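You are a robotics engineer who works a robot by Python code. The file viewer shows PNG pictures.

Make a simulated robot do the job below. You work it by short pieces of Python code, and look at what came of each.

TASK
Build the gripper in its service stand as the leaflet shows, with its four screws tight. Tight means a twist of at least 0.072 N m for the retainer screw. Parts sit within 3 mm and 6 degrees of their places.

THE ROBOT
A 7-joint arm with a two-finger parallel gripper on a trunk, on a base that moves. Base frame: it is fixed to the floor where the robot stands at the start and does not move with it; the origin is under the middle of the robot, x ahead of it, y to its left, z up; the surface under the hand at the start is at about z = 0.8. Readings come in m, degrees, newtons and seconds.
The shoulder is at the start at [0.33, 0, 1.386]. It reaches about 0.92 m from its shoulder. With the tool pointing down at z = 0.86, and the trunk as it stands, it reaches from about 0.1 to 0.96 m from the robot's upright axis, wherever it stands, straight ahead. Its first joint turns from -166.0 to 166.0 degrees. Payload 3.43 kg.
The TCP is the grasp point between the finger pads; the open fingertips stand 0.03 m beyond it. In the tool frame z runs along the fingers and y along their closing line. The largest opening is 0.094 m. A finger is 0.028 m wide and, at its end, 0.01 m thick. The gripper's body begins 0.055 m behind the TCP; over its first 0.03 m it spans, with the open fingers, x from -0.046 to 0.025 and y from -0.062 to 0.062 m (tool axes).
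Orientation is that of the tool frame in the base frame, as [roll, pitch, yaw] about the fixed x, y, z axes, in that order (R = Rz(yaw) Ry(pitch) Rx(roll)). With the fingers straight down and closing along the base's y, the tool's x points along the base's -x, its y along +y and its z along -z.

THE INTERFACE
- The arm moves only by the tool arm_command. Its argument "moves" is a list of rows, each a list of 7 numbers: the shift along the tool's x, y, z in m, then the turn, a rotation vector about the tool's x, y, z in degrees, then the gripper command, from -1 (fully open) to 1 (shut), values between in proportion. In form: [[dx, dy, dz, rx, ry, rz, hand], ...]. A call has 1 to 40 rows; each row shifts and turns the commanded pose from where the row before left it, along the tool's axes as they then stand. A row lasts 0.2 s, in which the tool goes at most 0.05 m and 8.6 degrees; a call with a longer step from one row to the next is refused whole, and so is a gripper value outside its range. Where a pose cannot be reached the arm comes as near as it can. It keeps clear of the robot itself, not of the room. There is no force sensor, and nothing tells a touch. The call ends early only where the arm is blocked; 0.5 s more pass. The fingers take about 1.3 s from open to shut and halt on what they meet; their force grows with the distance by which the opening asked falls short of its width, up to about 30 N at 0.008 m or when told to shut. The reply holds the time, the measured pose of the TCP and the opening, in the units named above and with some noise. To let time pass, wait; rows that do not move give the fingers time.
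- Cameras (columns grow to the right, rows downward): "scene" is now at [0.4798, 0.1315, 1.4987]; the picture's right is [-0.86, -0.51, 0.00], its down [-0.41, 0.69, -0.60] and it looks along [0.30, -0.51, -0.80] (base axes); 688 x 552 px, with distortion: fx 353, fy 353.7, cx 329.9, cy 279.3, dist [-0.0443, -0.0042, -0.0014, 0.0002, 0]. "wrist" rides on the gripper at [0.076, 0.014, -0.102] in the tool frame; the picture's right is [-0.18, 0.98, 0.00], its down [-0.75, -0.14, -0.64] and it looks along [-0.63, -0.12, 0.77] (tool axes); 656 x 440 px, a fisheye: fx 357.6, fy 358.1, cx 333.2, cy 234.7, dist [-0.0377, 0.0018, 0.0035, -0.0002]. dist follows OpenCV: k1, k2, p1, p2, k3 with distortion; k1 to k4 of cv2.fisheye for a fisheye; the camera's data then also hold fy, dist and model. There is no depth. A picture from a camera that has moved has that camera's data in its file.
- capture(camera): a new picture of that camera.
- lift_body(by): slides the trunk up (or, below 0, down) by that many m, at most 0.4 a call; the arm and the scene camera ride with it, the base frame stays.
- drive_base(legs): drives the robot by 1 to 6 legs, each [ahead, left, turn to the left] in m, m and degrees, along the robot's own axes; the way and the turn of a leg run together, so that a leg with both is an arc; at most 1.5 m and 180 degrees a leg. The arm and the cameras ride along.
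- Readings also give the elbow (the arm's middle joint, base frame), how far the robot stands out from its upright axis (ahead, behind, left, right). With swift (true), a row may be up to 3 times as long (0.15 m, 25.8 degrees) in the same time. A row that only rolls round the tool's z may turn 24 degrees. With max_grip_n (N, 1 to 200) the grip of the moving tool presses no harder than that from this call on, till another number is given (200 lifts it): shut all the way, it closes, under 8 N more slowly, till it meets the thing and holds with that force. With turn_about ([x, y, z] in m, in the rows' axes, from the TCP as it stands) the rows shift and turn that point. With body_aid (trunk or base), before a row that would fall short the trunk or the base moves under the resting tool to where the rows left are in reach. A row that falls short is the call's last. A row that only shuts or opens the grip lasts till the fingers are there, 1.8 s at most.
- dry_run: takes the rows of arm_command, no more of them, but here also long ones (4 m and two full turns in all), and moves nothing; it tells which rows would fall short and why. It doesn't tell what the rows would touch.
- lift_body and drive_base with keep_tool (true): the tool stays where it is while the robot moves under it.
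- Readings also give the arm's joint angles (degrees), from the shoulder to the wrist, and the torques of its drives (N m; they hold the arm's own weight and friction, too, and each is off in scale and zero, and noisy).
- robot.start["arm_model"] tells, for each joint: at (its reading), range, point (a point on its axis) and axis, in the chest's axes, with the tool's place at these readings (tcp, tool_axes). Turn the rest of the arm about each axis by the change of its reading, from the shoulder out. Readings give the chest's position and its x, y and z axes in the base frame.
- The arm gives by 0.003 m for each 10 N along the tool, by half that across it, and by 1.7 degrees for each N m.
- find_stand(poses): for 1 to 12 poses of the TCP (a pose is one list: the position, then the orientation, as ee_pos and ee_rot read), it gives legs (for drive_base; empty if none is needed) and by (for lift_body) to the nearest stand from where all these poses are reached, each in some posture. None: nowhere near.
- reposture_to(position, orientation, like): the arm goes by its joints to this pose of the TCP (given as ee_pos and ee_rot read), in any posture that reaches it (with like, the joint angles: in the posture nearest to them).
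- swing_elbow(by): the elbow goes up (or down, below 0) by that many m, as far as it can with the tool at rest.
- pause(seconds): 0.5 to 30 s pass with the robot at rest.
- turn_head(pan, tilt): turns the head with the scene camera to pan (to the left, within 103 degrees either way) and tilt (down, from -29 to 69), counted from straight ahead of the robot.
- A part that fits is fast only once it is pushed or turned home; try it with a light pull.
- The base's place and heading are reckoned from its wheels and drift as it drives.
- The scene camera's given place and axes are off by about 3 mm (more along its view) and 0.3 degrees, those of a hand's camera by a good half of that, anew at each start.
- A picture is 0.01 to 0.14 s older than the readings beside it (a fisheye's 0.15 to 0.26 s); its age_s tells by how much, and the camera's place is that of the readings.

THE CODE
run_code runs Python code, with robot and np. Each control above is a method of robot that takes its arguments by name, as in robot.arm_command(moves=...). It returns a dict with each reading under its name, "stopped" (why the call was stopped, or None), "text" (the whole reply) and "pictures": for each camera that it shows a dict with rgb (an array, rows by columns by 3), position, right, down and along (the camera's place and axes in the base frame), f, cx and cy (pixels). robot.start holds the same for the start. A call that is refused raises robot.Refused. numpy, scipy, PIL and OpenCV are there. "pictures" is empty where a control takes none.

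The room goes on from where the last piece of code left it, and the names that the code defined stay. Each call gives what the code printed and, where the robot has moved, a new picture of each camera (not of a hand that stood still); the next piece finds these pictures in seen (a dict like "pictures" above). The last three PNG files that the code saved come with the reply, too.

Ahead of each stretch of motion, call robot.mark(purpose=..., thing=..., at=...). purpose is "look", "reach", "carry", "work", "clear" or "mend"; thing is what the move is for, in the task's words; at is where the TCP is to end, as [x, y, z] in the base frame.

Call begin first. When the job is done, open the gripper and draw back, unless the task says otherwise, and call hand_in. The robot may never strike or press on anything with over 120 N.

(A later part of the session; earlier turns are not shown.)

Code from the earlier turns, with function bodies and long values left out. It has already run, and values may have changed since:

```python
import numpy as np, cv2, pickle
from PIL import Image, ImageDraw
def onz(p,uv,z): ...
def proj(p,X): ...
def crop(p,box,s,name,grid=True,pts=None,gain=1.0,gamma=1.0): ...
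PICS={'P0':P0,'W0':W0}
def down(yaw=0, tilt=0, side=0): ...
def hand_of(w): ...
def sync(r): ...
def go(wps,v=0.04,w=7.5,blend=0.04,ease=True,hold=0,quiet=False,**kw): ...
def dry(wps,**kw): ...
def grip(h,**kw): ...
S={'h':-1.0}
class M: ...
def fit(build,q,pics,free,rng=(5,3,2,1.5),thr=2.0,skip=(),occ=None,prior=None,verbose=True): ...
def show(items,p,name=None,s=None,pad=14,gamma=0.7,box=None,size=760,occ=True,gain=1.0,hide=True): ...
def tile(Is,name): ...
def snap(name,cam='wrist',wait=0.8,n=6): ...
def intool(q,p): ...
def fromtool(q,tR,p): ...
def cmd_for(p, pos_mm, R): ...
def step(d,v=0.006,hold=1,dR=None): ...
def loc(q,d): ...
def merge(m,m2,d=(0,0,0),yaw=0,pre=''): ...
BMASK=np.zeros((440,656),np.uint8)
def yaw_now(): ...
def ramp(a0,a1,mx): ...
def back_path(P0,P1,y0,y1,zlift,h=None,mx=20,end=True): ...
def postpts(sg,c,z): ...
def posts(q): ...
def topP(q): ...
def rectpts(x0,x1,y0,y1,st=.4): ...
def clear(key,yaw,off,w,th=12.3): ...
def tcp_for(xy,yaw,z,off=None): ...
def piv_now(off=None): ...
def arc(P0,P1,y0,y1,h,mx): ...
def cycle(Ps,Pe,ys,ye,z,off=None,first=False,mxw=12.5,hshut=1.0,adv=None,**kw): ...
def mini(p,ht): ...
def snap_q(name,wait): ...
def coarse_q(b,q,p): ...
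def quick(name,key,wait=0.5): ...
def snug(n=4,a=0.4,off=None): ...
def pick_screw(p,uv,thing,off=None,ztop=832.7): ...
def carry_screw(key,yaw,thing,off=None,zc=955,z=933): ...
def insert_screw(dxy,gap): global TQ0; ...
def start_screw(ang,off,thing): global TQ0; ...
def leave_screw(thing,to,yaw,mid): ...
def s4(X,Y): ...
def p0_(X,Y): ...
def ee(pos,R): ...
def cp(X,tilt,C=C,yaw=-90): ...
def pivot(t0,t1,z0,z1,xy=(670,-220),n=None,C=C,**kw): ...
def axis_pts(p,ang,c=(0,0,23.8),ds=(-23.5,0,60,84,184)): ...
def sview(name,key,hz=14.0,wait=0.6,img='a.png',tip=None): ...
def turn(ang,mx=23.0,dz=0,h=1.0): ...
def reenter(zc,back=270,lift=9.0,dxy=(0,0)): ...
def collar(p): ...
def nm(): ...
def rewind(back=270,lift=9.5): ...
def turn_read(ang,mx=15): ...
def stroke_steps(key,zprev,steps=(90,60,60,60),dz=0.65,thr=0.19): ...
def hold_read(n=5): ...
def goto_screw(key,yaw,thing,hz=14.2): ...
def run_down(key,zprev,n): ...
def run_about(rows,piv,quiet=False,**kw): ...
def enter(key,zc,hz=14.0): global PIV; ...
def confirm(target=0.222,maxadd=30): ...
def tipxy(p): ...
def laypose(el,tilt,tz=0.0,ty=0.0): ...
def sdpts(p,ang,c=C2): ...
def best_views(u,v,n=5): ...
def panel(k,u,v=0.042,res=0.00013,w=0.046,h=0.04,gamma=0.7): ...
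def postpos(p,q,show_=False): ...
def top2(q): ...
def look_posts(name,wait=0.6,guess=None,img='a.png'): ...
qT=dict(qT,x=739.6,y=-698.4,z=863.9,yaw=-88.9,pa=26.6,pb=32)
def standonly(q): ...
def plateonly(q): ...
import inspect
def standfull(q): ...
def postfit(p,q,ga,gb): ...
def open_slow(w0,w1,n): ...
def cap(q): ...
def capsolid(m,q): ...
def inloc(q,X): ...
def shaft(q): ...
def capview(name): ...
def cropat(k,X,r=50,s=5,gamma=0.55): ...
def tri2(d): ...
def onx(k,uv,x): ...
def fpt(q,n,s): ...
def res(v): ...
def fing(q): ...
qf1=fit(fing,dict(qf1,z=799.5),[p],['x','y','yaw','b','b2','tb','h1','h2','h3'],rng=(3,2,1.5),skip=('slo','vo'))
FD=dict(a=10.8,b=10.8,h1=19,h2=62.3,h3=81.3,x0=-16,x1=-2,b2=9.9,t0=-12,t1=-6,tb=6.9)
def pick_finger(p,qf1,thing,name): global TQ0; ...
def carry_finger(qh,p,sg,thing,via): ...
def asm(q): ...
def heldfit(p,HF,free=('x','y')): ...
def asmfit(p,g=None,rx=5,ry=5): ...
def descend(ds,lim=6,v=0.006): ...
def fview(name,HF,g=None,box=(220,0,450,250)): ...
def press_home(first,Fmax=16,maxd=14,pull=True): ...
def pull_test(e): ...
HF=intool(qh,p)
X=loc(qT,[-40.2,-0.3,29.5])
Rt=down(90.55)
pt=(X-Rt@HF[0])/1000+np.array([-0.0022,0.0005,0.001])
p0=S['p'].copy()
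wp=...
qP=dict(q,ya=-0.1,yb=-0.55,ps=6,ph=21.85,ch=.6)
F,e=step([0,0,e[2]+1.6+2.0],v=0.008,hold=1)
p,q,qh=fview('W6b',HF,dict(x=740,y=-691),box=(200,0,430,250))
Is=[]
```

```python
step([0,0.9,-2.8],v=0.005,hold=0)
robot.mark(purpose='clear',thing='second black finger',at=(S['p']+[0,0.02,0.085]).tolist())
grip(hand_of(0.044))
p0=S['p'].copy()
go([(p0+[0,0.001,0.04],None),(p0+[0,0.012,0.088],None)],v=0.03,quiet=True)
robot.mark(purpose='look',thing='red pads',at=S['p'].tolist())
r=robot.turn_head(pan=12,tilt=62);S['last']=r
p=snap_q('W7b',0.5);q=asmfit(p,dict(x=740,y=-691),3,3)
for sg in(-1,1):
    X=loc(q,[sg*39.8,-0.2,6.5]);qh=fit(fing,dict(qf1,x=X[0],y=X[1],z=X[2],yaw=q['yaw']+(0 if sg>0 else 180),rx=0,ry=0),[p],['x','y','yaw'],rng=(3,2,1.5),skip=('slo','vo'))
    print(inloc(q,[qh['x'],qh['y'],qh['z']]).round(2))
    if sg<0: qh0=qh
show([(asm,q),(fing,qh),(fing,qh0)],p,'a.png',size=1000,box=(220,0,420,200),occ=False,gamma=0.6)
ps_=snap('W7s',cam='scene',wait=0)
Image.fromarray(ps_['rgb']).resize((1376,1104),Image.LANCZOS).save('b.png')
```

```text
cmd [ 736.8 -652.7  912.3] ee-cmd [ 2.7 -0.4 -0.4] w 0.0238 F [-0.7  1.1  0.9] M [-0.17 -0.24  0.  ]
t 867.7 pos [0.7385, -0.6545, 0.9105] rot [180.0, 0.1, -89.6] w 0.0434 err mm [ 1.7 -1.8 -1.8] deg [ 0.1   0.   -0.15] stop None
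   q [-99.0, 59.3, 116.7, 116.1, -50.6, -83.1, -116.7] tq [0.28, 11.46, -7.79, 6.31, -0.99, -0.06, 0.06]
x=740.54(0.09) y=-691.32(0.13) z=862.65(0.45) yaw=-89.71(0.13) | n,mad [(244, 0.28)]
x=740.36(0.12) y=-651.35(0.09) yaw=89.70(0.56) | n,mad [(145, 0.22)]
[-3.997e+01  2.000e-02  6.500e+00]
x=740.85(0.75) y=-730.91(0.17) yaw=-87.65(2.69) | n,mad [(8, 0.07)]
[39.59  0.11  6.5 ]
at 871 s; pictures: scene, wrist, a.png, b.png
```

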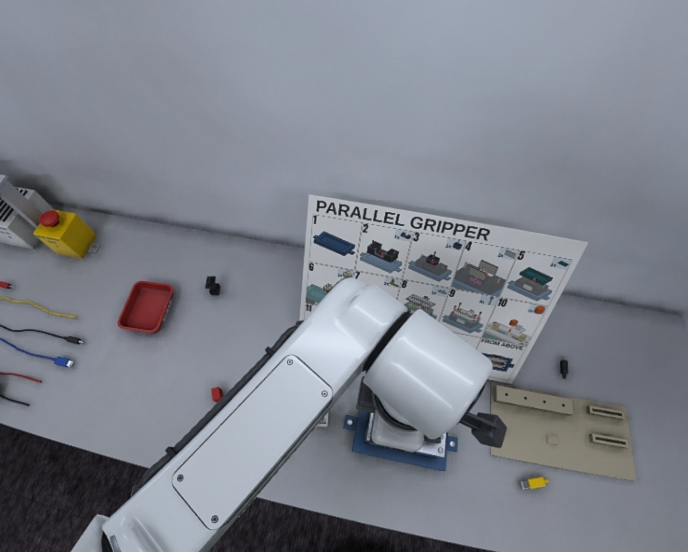

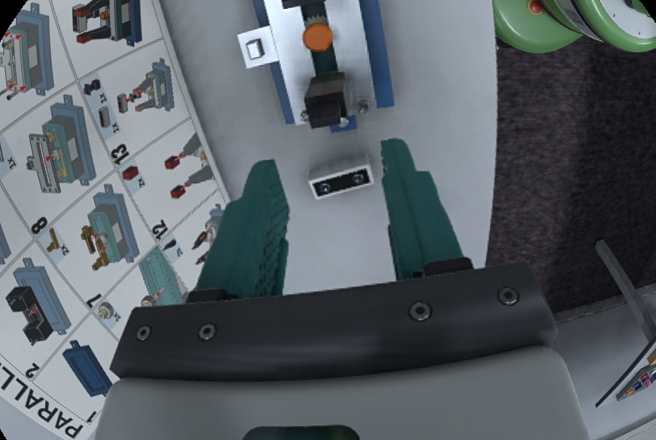

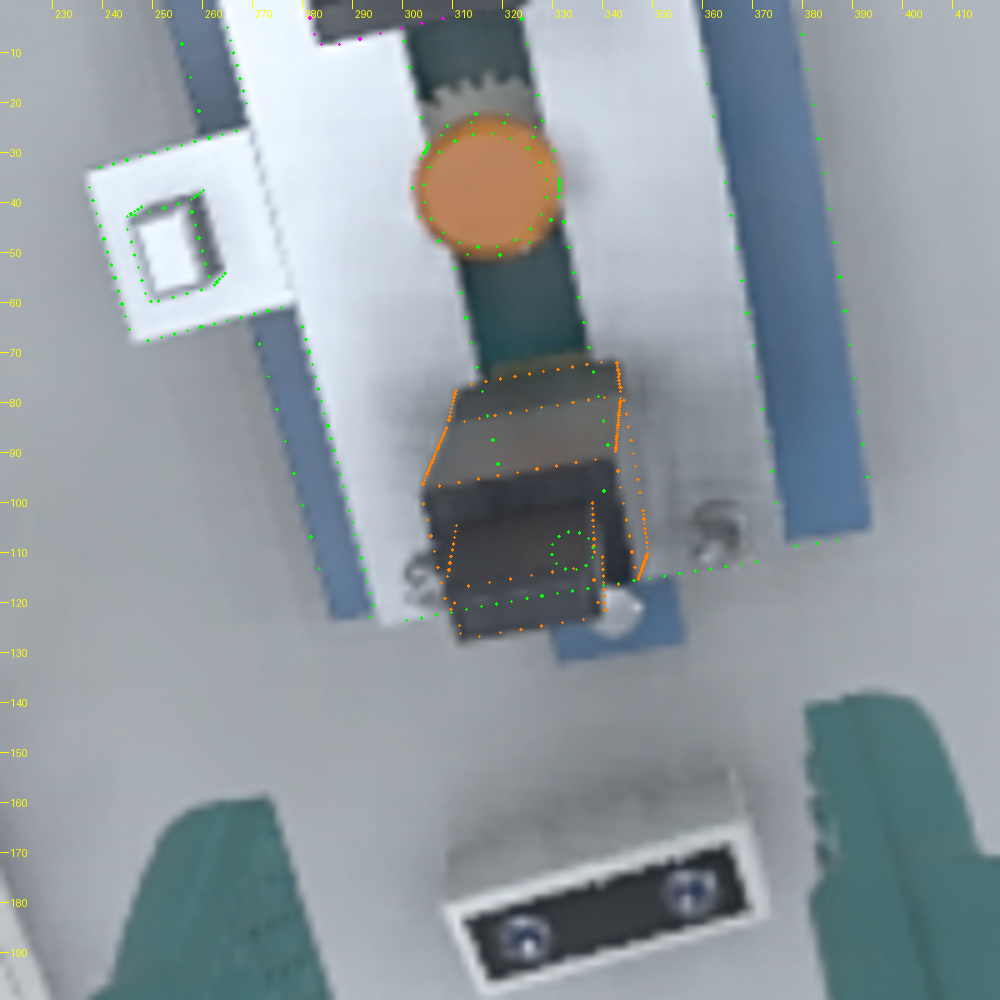

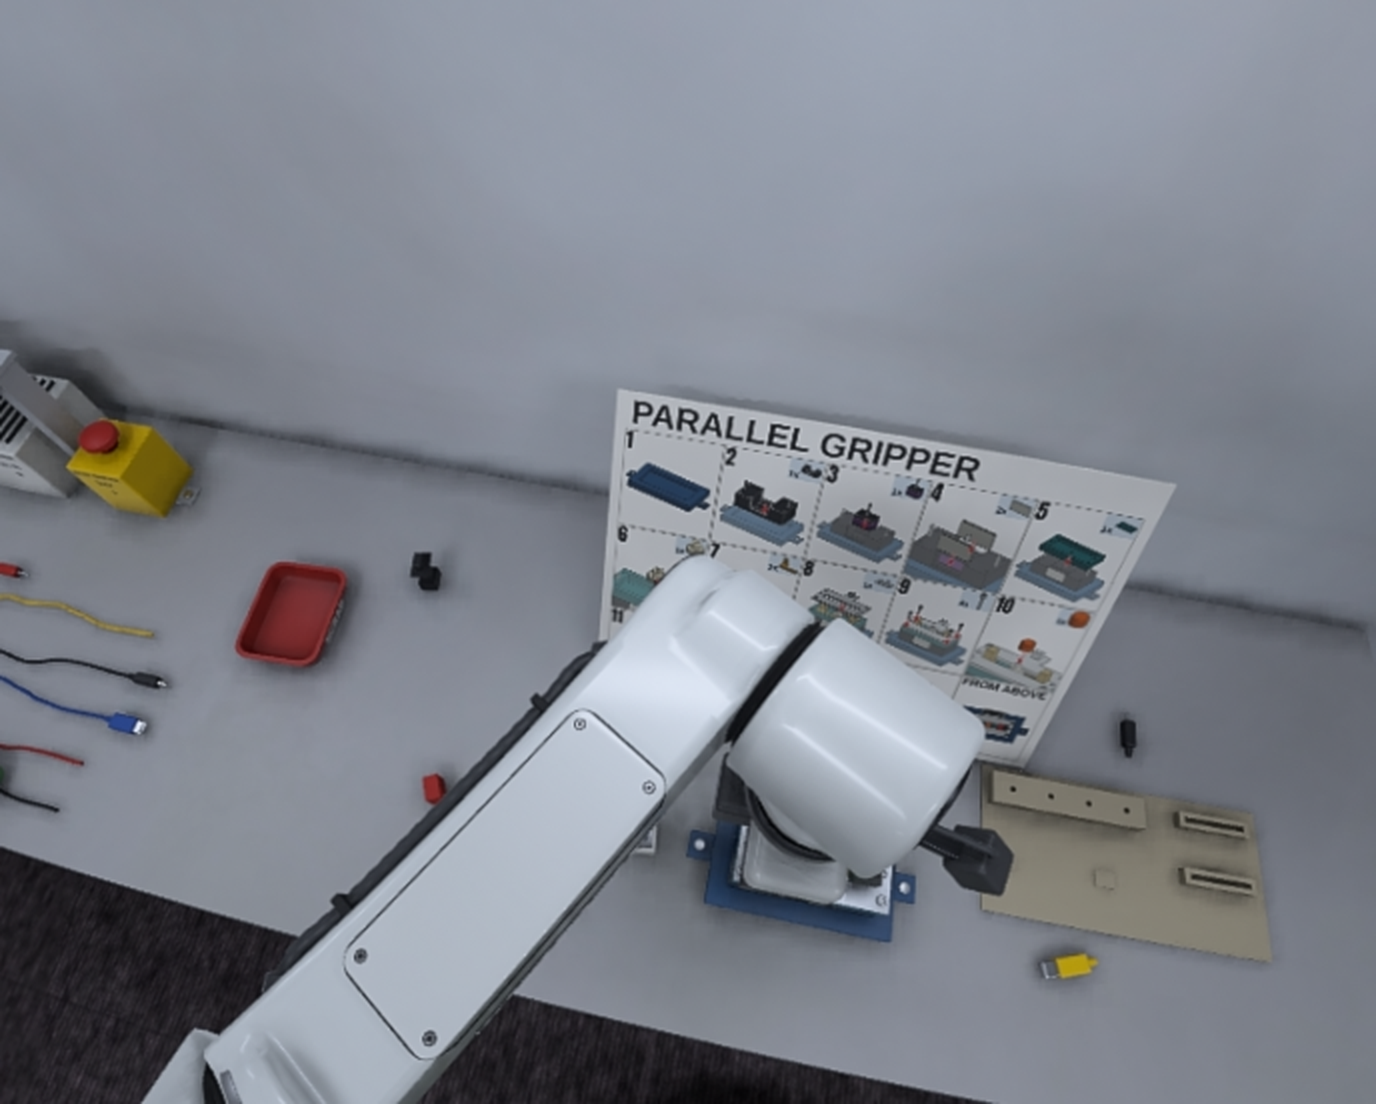

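```python
for nm_,X in (('p1',[0.72,-0.355,0.81]),('p2',[0.675,-0.465,0.81]),('mount',[0.934,-0.266,0.82])):
    out=[]
    for k,pp in PICS.items():
        uv=np.ravel(proj(pp,np.array(X)));d=np.array(X)-pp['position']
        if d@np.array(pp['along'])>0 and 25<uv[0]<630 and 15<uv[1]<(425 if pp['model']=='fisheye' else 520):
            if pp['model']=='fisheye' and BMASK[int(uv[1]),int(uv[0])]: continue
            out.append((round(float(np.linalg.norm(d)),2),k))
    print(nm_,sorted(out)[:16])
for u in (.127,.21,.294,.378): print(u,best_views(u,0.042))
```

```text
p1 [(0.26, 'R1'), (0.31, 'E1'), (0.36, 'N7'), (0.36, 'N9'), (0.37, 'N10'), (0.37, 'N11'), (0.37, 'N8'), (0.39, 'A1'), (0.43, 'W1'), (0.46, 'O54'), (0.46, 'O57'), (0.46, 'O60'), (0.46, 'O63'), (0.46, 'O66'), (0.46, 'O69'), (0.47, 'O13')]
p2 [(0.19, 'B5'), (0.23, 'B4'), (0.25, 'B1'), (0.28, 'B3'), (0.28, 'M10'), (0.29, 'M8'), (0.3, 'M7'), (0.3, 'T5'), (0.3, 'U3'), (0.31, 'M6'), (0.39, 'W7b'), (0.4, 'O54'), (0.4, 'O57'), (0.4, 'O60'), (0.4, 'O63'), (0.4, 'O66')]
mount [(0.28, 'E2'), (0.3, 'E1'), (0.39, 'A1'), (0.39, 'A2'), (0.39, 'N8'), (0.4, 'N10'), (0.4, 'N11'), (0.4, 'N9'), (0.48, 'N1'), (0.5, 'Q7'), (0.53, 'W1'), (0.58, 'O13'), (0.58, 'O15'), (0.58, 'O16'), (0.58, 'O18'), (0.58, 'O19')]
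0.127 [(10594, 'L5'), (10485, 'L6'), (4766, 'M4'), (4472, 'L4'), (4158, 'M3')]
0.21 [(9067, 'D6'), (8268, 'D4'), (7938, 'D3'), (7733, 'L4'), (7690, 'D5')]
0.294 [(9969, 'L4'), (6974, 'K14'), (6962, 'K15'), (6915, 'K13'), (6905, 'K16')]
0.378 [(12985, 'G3'), (8876, 'G2'), (7929, 'L4'), (6061, 'J6'), (5767, 'J5')]
at 871 s; pictures: none, as the robot has not moved
```

```python
def cropat(k,X,r=50,s=5,gamma=0.55):
    pp=PICS[k];uv=proj(pp,np.array(X));u,v=np.array(uv).ravel()[:2];u=int(np.clip(u,r,pp['rgb'].shape[1]-r));v=int(np.clip(v,r,pp['rgb'].shape[0]-r))
    crop(pp,(u-r,v-r,u+r,v+r),s,'/tmp/t.jpg',gamma=gamma);return Image.open('/tmp/t.jpg').copy()
tile([cropat(k,[0.72,-0.355,0.81],35,6) for k in ['R1','E1','N7','A1']],'a.png')
tile([cropat(k,[0.675,-0.465,0.81],42,5) for k in ['B5','B4','B1','M10']],'b.png')
tile([cropat(k,[0.934,-0.266,0.82],42,5) for k in ['E2','E1','A1','N8']],'c.png')
```

```text
at 871 s; pictures: a.png, b.png, c.png
```

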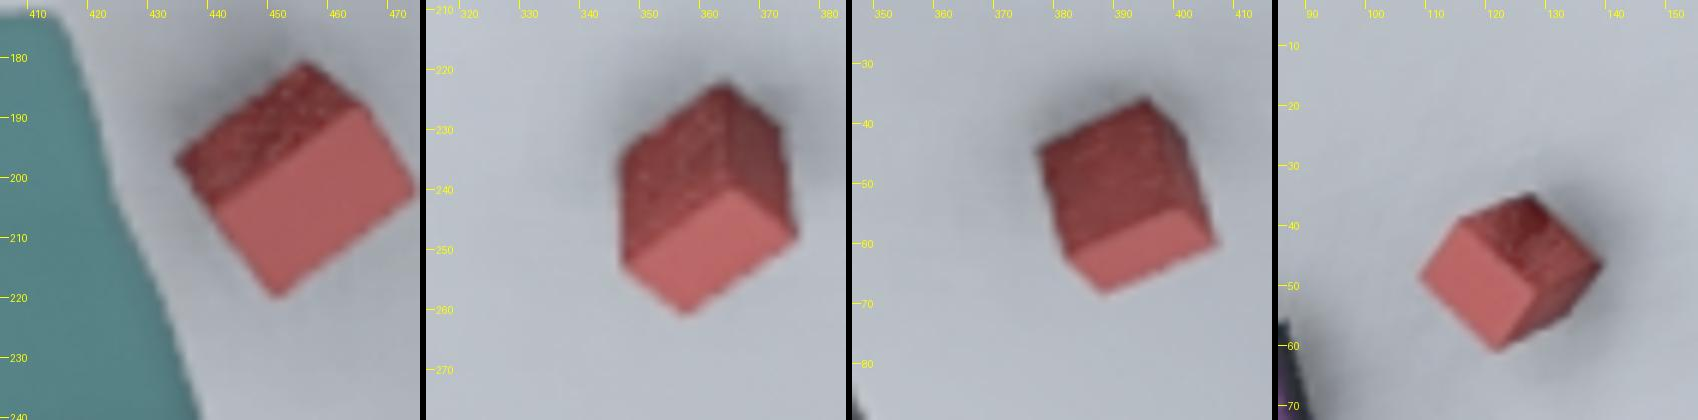

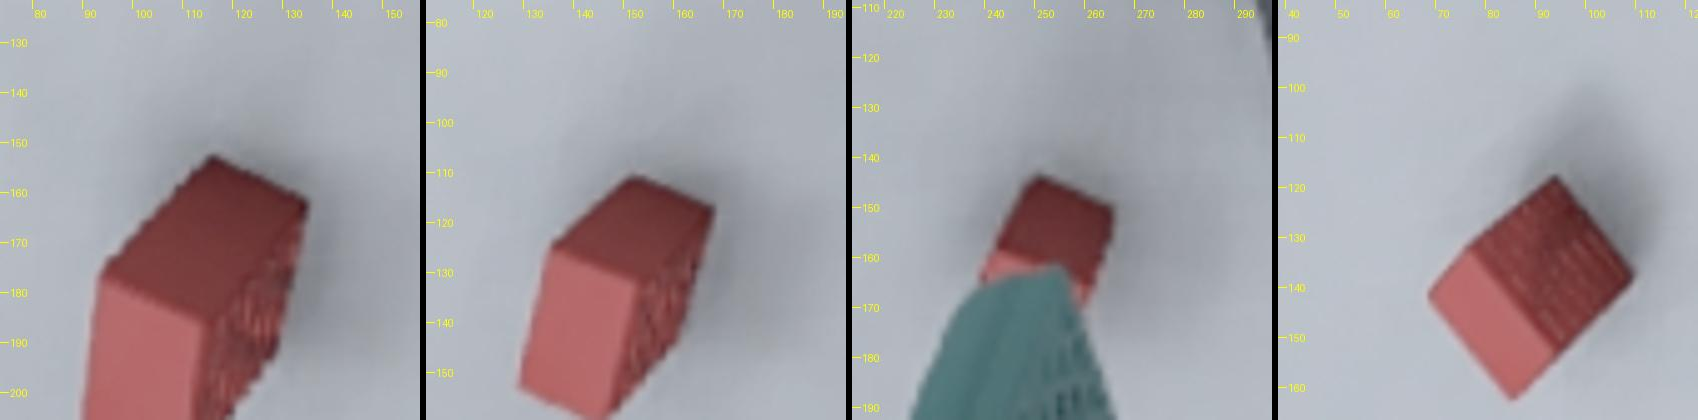

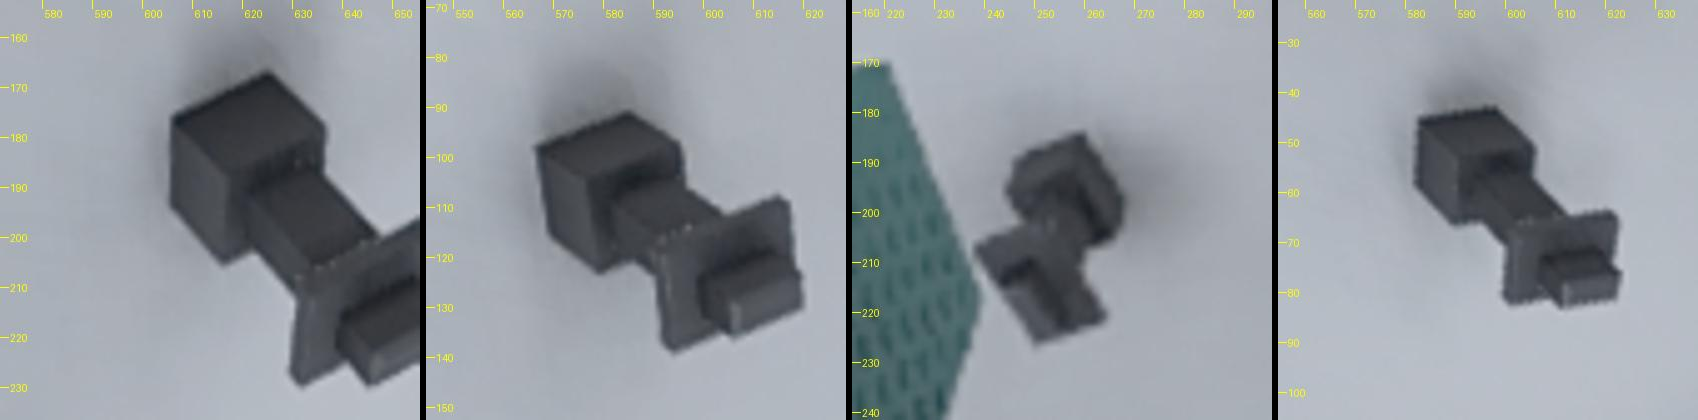

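```python
def pad(q):
    m=M();m.box(-q['a'],q['a'],-q['b'],q['b'],0,q['H']);return m
def padinit(k,top,H=26):
    X=onz(PICS[k],np.array(top,float),(799.5+H)/1000)*1000;c=X.mean(0);e=X[1]-X[0];e2=X[2]-X[1]
    if np.linalg.norm(e)>np.linalg.norm(e2): e,e2=e2,e
    print(k,c.round(1),np.linalg.norm(e).round(1),np.linalg.norm(e2).round(1),np.degrees(np.arctan2(e[1],e[0])).round(1),'cam',(np.array(PICS[k]['position'])*1000-c).round(0))
    return dict(x=c[0],y=c[1],z=799.5,yaw=np.degrees(np.arctan2(e[1],e[0])),a=7,b=11,H=H)
Is=[];QP={}
for k,top_ in(('R1',[(441,205),(466,188),(475,202.5),(451.5,220.5)]),('E1',[(347,252.5),(365.5,239.5),(376.5,248),(357.5,261.5)]),('N7',[(382,62),(401.5,53.5),(407.5,60),(388.5,68.5)]),('A1',[(109,48.5),(115.5,39),(128.5,50.5),(122,61)]),('B4',[(135.5,124.5),(153,131),(146.5,160),(129,153)]),('M10',[(68.5,141.5),(77,131.5),(94.5,153),(85.5,162.5)])):
    g=padinit(k,top_);g=fit(pad,g,[PICS[k]],['x','y','yaw','a','b','H'],rng=(4,3,2,1.5));QP[k]=g
    Is.append(show([(pad,g)],PICS[k],None,size=280,pad=6,occ=False,gamma=0.6))
tile(Is,'a.png')
```

```text
R1 [ 728.7 -349.9  825.5] 12.5 21.0 -62.1 cam [-59.  72. 228.]
x=729.15(0.16) y=-350.46(0.18) yaw=-60.80(0.70) a=6.67(0.11) b=10.96(0.09) H=24.82(0.61) | n,mad [(85, 0.06)]
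E1 [ 730.1 -350.2  825.5] 13.3 20.1 -59.2 cam [ 29. 196. 216.]
x=730.03(0.12) y=-352.18(0.44) yaw=-59.15(1.19) a=6.82(0.15) b=10.49(0.15) H=24.52(0.52) | n,mad [(82, 0.2)]
N7 [ 729.3 -346.5  825.5] 12.7 20.6 -62.2 cam [-43. 271. 201.]
x=729.54(0.13) y=-349.71(0.40) yaw=-59.99(1.60) a=6.79(0.22) b=10.57(0.13) H=24.39(0.35) | n,mad [(84, 0.1)]
A1 [ 730.6 -352.1  825.5] 12.5 20.1 118.5 cam [  9. 207. 310.]
x=730.91(0.12) y=-353.40(0.32) yaw=120.02(1.41) a=6.67(0.16) b=10.65(0.14) H=24.79(0.54) | n,mad [(84, 0.07)]
B4 [ 668.8 -472.5  825.5] 12.5 21.2 -42.9 cam [132.  41. 178.]
x=667.38(0.24) y=-473.16(0.11) yaw=-44.43(0.74) a=6.69(0.09) b=10.56(0.14) H=25.03(0.36) | n,mad [(82, 0.1)]
M10 [ 666.8 -475.3  825.5] 13.0 20.8 -46.3 cam [ 120. -146.  185.]
x=665.45(0.18) y=-473.70(0.21) yaw=-45.70(0.77) a=6.60(0.16) b=10.98(0.09) H=24.69(0.31) | n,mad [(85, 0.06)]
at 871 s; pictures: a.png
```

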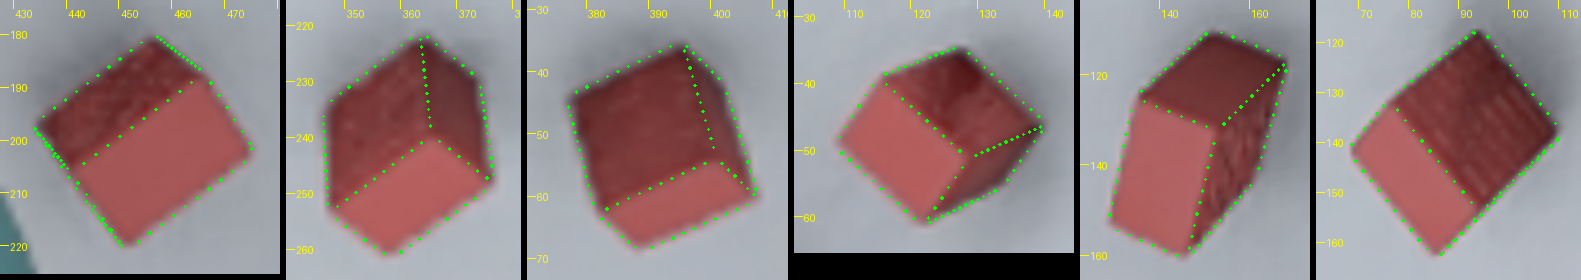

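```python
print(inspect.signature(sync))
robot.mark(purpose='reach',thing='first red pad',at=[0.667,-0.473,0.838])
r=robot.drive_base(legs=[[0.002,0.205,0]]);print(r['stopped'],r['robot x, y, heading'],r['ee_pos'])
r=robot.pause(seconds=0.5);sync(r);print(S['p'],yaw_now(),r['robot x, y, heading'])
ps_=snap('X0s',cam='scene',wait=0);p=snap('X0',wait=0)
g2=dict(QP['B4'],a=6.7,b=10.8,H=24.8);g1=dict(QP['R1'],a=6.7,b=10.8,H=24.8)
show([(pad,g2),(pad,g1)],p,'a.png',size=1000,pad=30,occ=False,gamma=0.6)
```

```text
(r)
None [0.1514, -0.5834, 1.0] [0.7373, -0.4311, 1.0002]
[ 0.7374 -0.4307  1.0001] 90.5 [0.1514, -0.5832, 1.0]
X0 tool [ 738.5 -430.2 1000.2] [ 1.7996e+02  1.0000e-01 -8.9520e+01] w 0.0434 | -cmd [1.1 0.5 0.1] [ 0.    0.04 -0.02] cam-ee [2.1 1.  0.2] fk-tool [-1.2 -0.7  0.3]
at 874 s; pictures: scene, wrist, a.png
```

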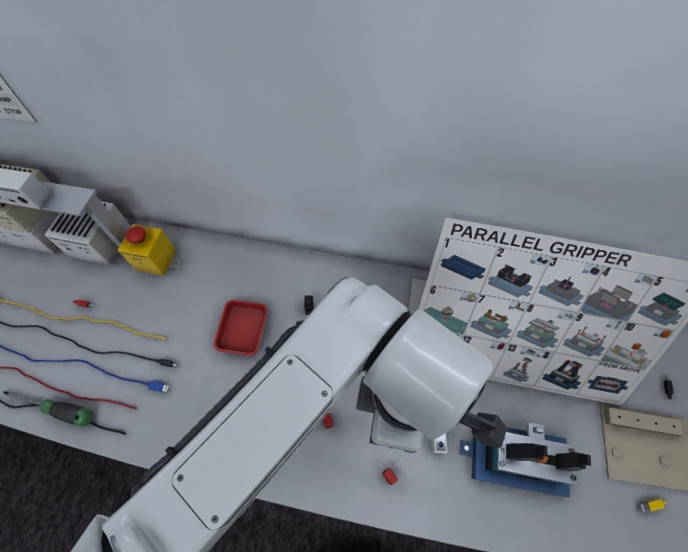

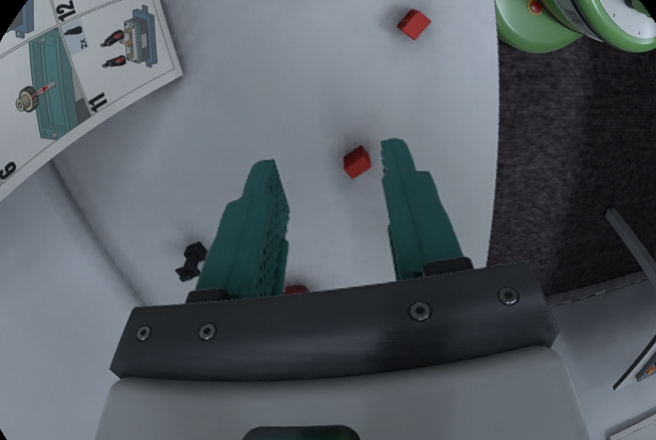

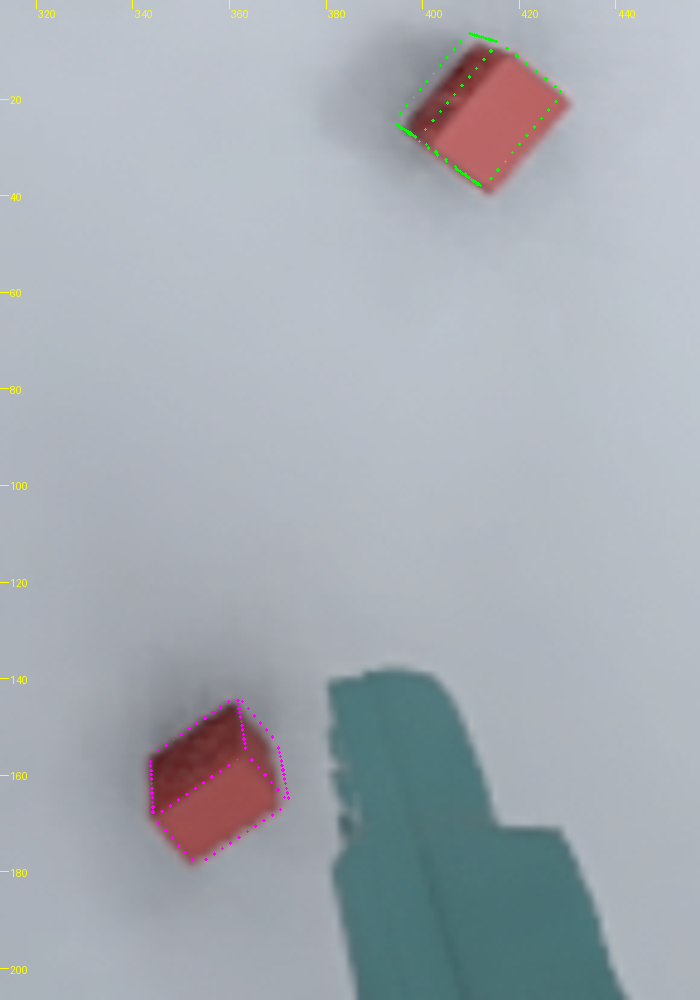

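```python
g2=fit(pad,g2,[p],['x','y','yaw'],rng=(4,3,2,1.5));g1=fit(pad,g1,[p],['x','y','yaw'],rng=(4,3,2,1.5))
yw=g2['yaw']+90
X=np.array([g2['x'],g2['y'],868])/1000
go([(np.r_[X[:2]+[0.01,0.006],0.93],down(yw+5),hand_of(0.032)),(X-[0.001,0,0],down(yw),None)],v=0.035,w=8.4,blend=0.03)
p=snap('X1',wait=0.6)
g2=fit(pad,g2,[p],['x','y','yaw'],rng=(4,3,2,1.5))
g2b=fit(pad,g2,[p],['x','y','yaw','a','b','H'],rng=(2,1.5))
show([(pad,g2b)],p,'a.png',size=900,pad=20,occ=False,gamma=0.6)
```

```text
x=666.14(0.12) y=-471.30(0.11) yaw=-45.34(0.80) | n,mad [(85, 0.14)]
x=730.08(0.14) y=-349.95(0.16) yaw=-61.55(1.19) | n,mad [(79, 0.22)]
t 876.4 pos [0.6647, -0.4697, 0.8666] rot [180.0, -0.1, -135.2] w 0.0317 err mm [-0.4  1.6 -1.4] deg [-0.07  0.07  0.14] stop None
   q [-98.4, 66.2, 133.8, 120.0, -44.8, -69.8, -83.8] tq [0.42, 11.74, -6.42, 6.55, -1.06, -0.08, 0.05]
X1 tool [ 665.8 -469.8  866.8] [ 1.7993e+02 -1.3000e-01 -1.3528e+02] w 0.0317 | -cmd [ 0.7  1.5 -1.2] [-0.05  0.14  0.05] cam-ee [ 1.7  0.5 -0.4] fk-tool [-1.1 -0.   1.5]
x=665.50(0.17) y=-470.84(0.13) yaw=-42.33(0.56) | n,mad [(74, 0.43)]
x=665.99(0.21) y=-470.51(0.15) yaw=-45.07(0.57) a=7.23(0.09) b=10.99(0.15) H=23.40(0.55) | n,mad [(79, 0.26)]
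at 877 s; pictures: scene, wrist, a.png
```

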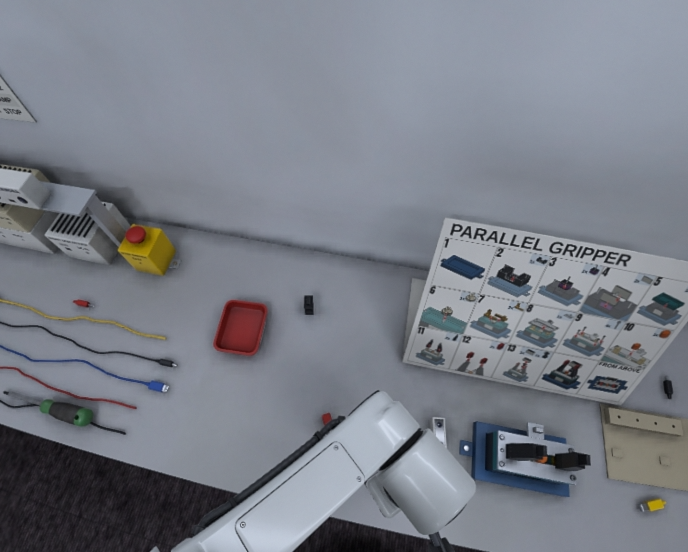

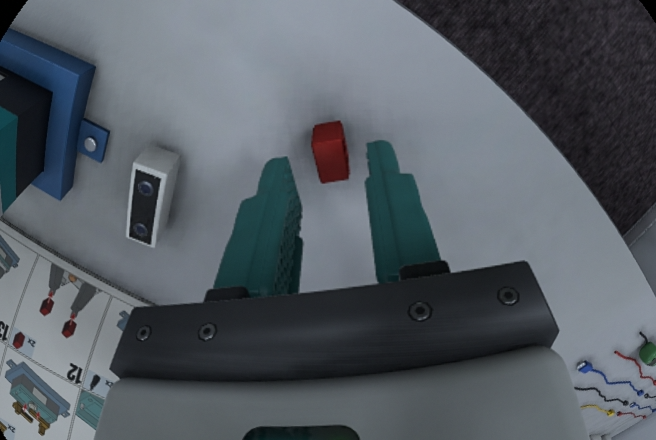

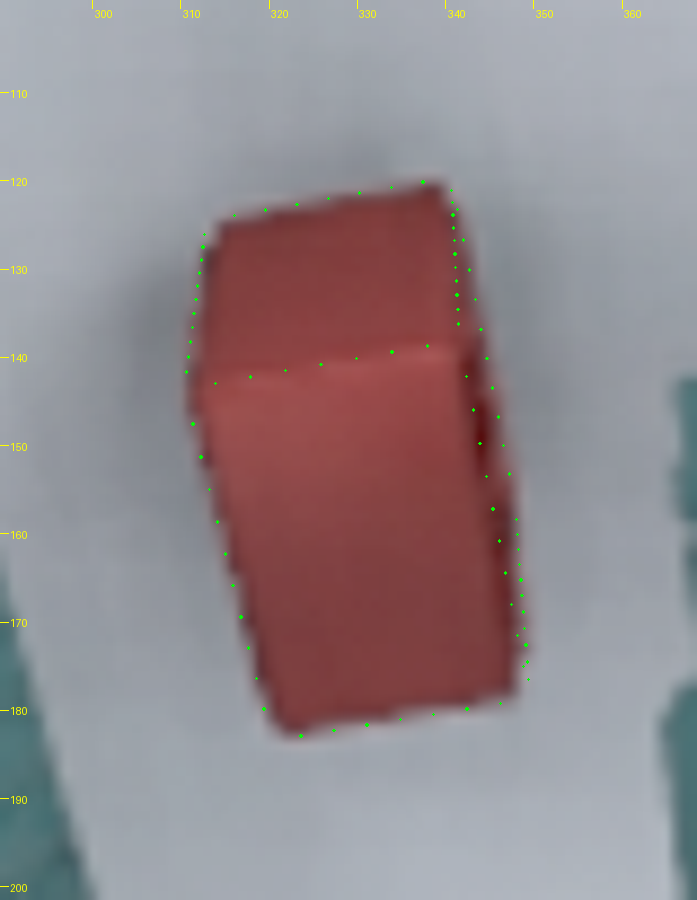

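```python
PD=dict(a=7.1,b=10.9,H=24)
def pick_pad(p,g,thing,name):
    g=dict(g,**PD);X=loc(g,[0,0,37.5]);pg,Rc=cmd_for(p,X,down(g['yaw']+90))
    robot.mark(purpose='reach',thing=thing,at=pg.tolist())
    go([(pg+[0,0,0.018],Rc,hand_of(0.026)),(pg,Rc,hand_of(0.023))],v=0.02,blend=0.01,quiet=True)
    r=grip(1.0);p=snap(name,wait=0.5)
    qh=fit(pad,g,[p],['x','y'],rng=(3,2,1.5))
    H=intool(qh,p);print('in tool',H[0].round(2));print(fit(pad,qh,[p],['x','y','z'],rng=(2,1.5))['z'])
    show([(pad,qh)],p,'a.png',size=900,pad=20,occ=False,gamma=0.6);return p,qh,H
p,qh,HP=pick_pad(p,g2b,'first red pad','X2')
```

```text
t 878.7 pos [0.6641, -0.4698, 0.8374] rot [-179.8, 0.2, -135.4] w 0.0131 err mm [-1.2  2.3 -0.8] deg [-0.05 -0.14 -0.28] stop None
   q [-98.5, 63.8, 136.0, 115.8, -42.3, -66.9, -82.8] tq [0.03, 11.46, -6.39, 6.37, -0.96, -0.04, 0.07]
X2 tool [ 664.9 -469.5  837.9] [-179.81    0.21 -135.35] w 0.0131 | -cmd [-0.4  2.6 -0.3] [-0.03 -0.14 -0.23] cam-ee [1.4 0.4 0.9] fk-tool [-0.9 -0.3  0.8]
x=665.97(8.48) y=-469.40(8.50) | n,mad [(13, 0.31)]
in tool [-0.7  -0.59 38.37]
x=665.69(8.49) y=-469.67(8.51) z=800.24(1.09) | n,mad [(13, 0.26)]
800.2398809365257
at 879 s; pictures: scene, wrist, a.png
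```

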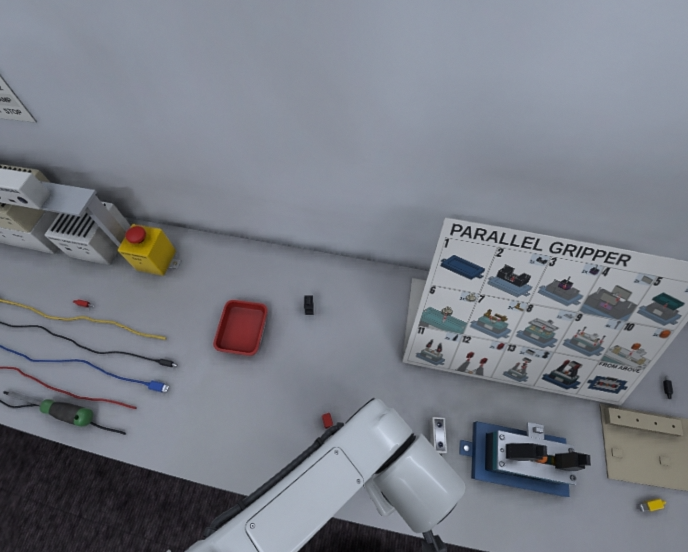

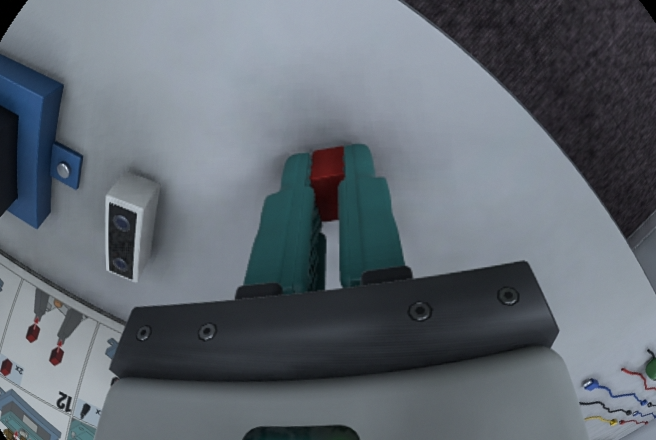

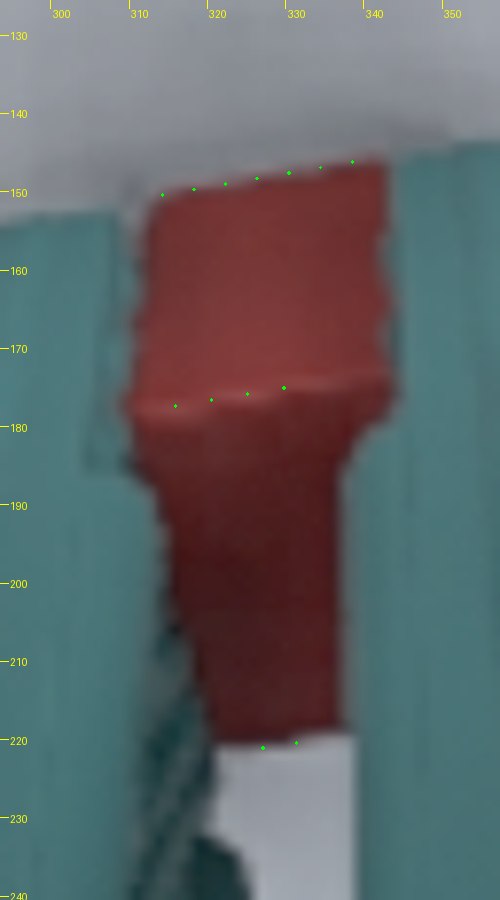

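```python
HP=(np.array([-0.55,-0.1,38.0]),HP[1])
qT.update(fa=40.0,fb=39.7,fay=0.0,fby=0.0,x=740,y=-690,z=863,yaw=-89.5)
qs_=fit(asm,dict(qT),[PICS['X0s']],['x','y','yaw'],rng=(3,2,1.5),skip=('h',))
X=loc(qT,[-31,0,87.8+9]);Rt=down(0.5);pt=(X-Rt@HP[0])/1000+np.array([-0.0008,-0.001,0.0005])
p0=S['p'].copy()
wp=[(p0+[0.001,-0.002,0.07],None),((0.70,-0.54,0.99),down(22)),(pt+[0,0.012,0.018],Rt),(pt,Rt)]
robot.mark(purpose='carry',thing='first red pad',at=(pt-[0,0,0.028]).tolist())
go(wp,v=0.04,w=8.4,blend=0.025)
p=snap('X3',wait=0.6)
Image.fromarray(p['rgb']).resize((1312,880),Image.LANCZOS).save('b.png')
```

```text
x=739.32(0.24) y=-690.70(0.20) yaw=-89.38(0.34) | n,mad [(163, 0.27)]
t 881.7 pos [0.738, -0.6602, 0.9969] rot [179.8, -0.1, -179.4] w 0.0131 err mm [-0.4 -0.3 -1.4] deg [0.2 0.1 0.1] stop None
   q [-54.0, 64.5, 110.0, 128.4, -58.1, -91.6, -78.3] tq [0.35, 12.05, -7.57, 5.46, -1.1, -0.06, 0.11]
X3 tool [ 738.7 -659.8  996.6] [ 179.89   -0.22 -179.7 ] w 0.0131 | -cmd [ 0.4  0.1 -1.7] [ 0.11  0.22 -0.2 ] cam-ee [0.9 0.4 0.1] fk-tool [-0.9  2.   1.1]
at 882 s; pictures: scene, wrist, b.png
```

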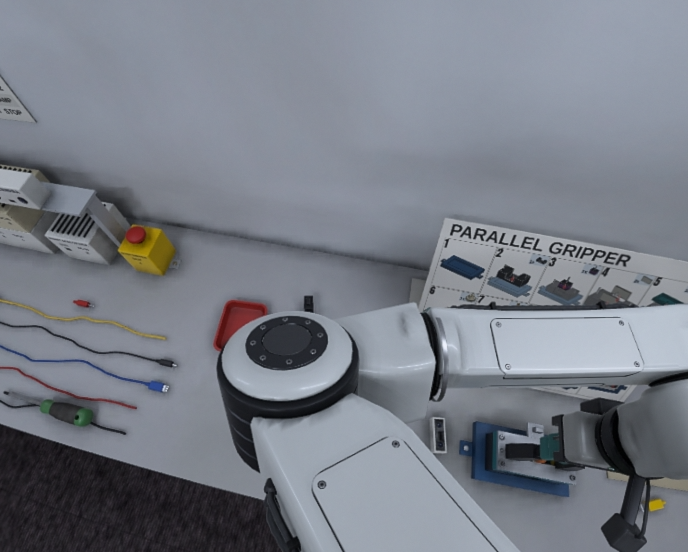

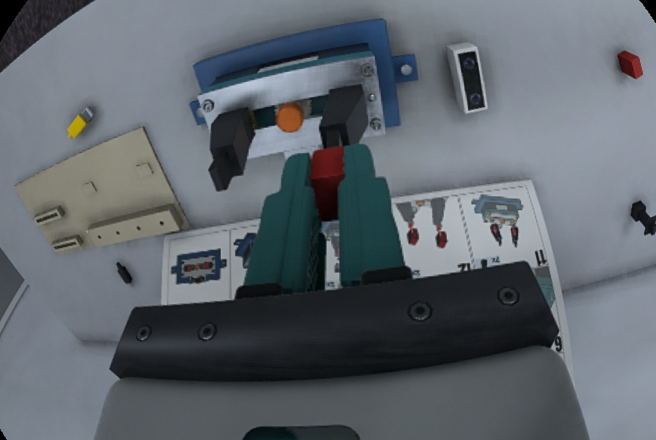

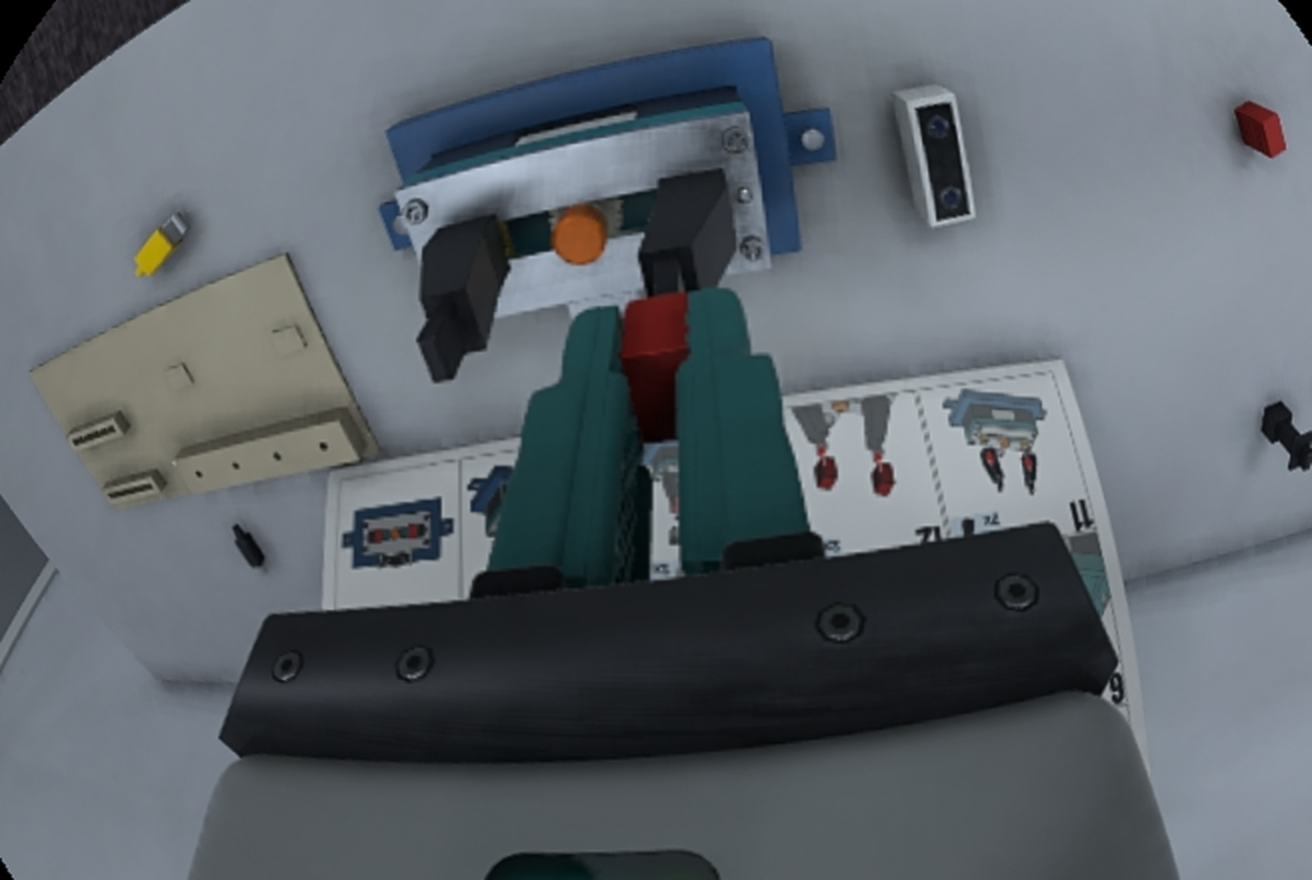

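```python
q=asmfit(p,dict(x=739.3,y=-690.7),3,3)
def twof(q):
    m=M()
    for k,sg in(('fa',-1),('fb',1)): merge(m,fing({n:q[n] for n in FD}),(sg*q[k],q[k+'y'],q['fz']),yaw=0 if sg>0 else 180)
    return m
g=dict(q,**FD,fz=6.5)
g1_=fit(twof,g,[p],['fa','fb','fay','fby'],rng=(3,2,1.5))
g2_=fit(twof,g1_,[p],['fa','fb','fay','fby','x0','x1','t0','t1','h2','h3'],rng=(2,1.5))
qh=fromtool(dict(qh),HP,p);print('pad in local',inloc(q,[qh['x'],qh['y'],qh['z']]).round(2))
show([(twof,g2_),(pad,qh)],p,'a.png',size=1500,box=(195,70,385,230),occ=False,gamma=0.45)
```

```text
x=738.04(0.11) y=-688.83(0.08) z=862.50(0.32) yaw=-89.56(0.12) | n,mad [(224, 0.23)]
fa=39.73(0.07) fb=39.34(0.08) fay=0.21(0.13) fby=-0.52(0.10) | n,mad [(307, 0.25)]
fa=39.79(0.11) fb=39.31(0.12) fay=0.12(0.17) fby=-0.58(0.13) x0=-16.00(0.14) x1=-2.03(0.16) t0=-12.03(0.17) t1=-6.18(0.14) h2=62.35(0.39) h3=82.08(0.40) | n,mad [(305, 0.24)]
pad in local [-29.     1.33  96.06]
at 882 s; pictures: a.png
```

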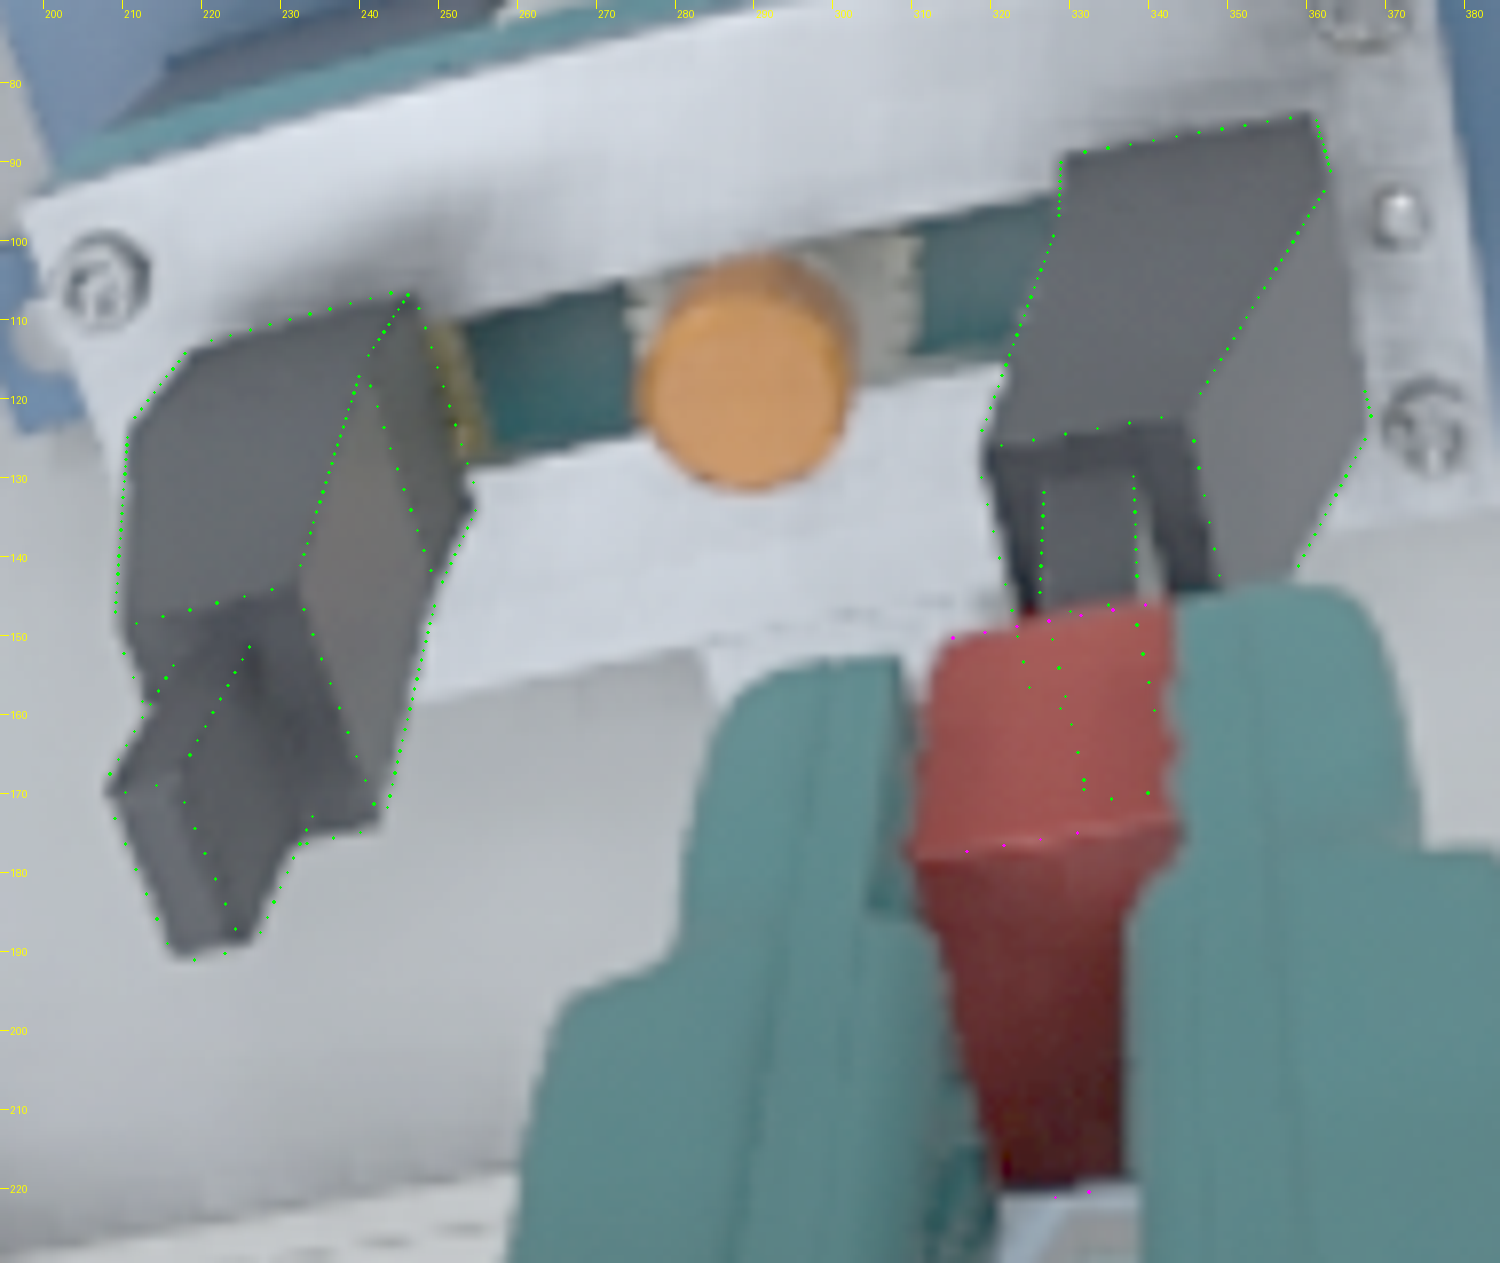

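```python
FD.update(h3=82,t1=-6.15)
robot.mark(purpose='work',thing='first red pad',at=(S['p']-[0,0,0.027]).tolist())
step([-1.2,1.7,-4.8],v=0.006,hold=0)
TQ0=np.array(S['last']['joint torques'])
hit=descend((5,7))
def padview(name,g=None,box=(195,70,385,230)):
    global qh
    p=snap_q(name,0.5);q=asmfit(p,dict(dict(x=738.5,y=-689.5),**(g or {})),3,3)
    g_=fit(twof,dict(q,**FD,fz=6.5),[p],['fa','fb','fay','fby'],rng=(3,2,1.5))
    qh=fromtool(dict(qh),HP,p);print('pad in local',inloc(q,[qh['x'],qh['y'],qh['z']]).round(2),'w',p['width'])
    show([(twof,g_),(pad,qh)],p,'a.png',size=1200,box=box,occ=False,gamma=0.45);return p,q,g_
p,q,g_=padview('X4')
```

```text
cmd [ 737.2 -658.2  993.5] ee-cmd [ 0.3  0.9 -0.7] w 0.0131 F [-3.3  1.2 -0.4] M [-0.34 -0.87  0.09]
cmd [ 737.2 -658.2  988.5] ee-cmd [-0.9  1.4  0.7] w 0.0131 F [ 3.1 -3.5  5.8] M [ 0.88  0.59 -0.07]
cmd [ 737.2 -658.2  981.5] ee-cmd [-0.9  1.2  7.2] w 0.0131 F [ 5.8 -2.3 27.4] M [ 0.84  0.6  -0.05]
x=738.61(0.13) y=-688.67(0.08) z=862.61(0.31) yaw=-89.74(0.14) | n,mad [(224, 0.29)]
fa=39.79(0.08) fb=39.28(0.07) fay=0.03(0.14) fby=-0.64(0.09) | n,mad [(298, 0.25)]
pad in local [-31.     0.25  87.18] w 0.0131
at 885 s; pictures: scene, wrist, a.png
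```

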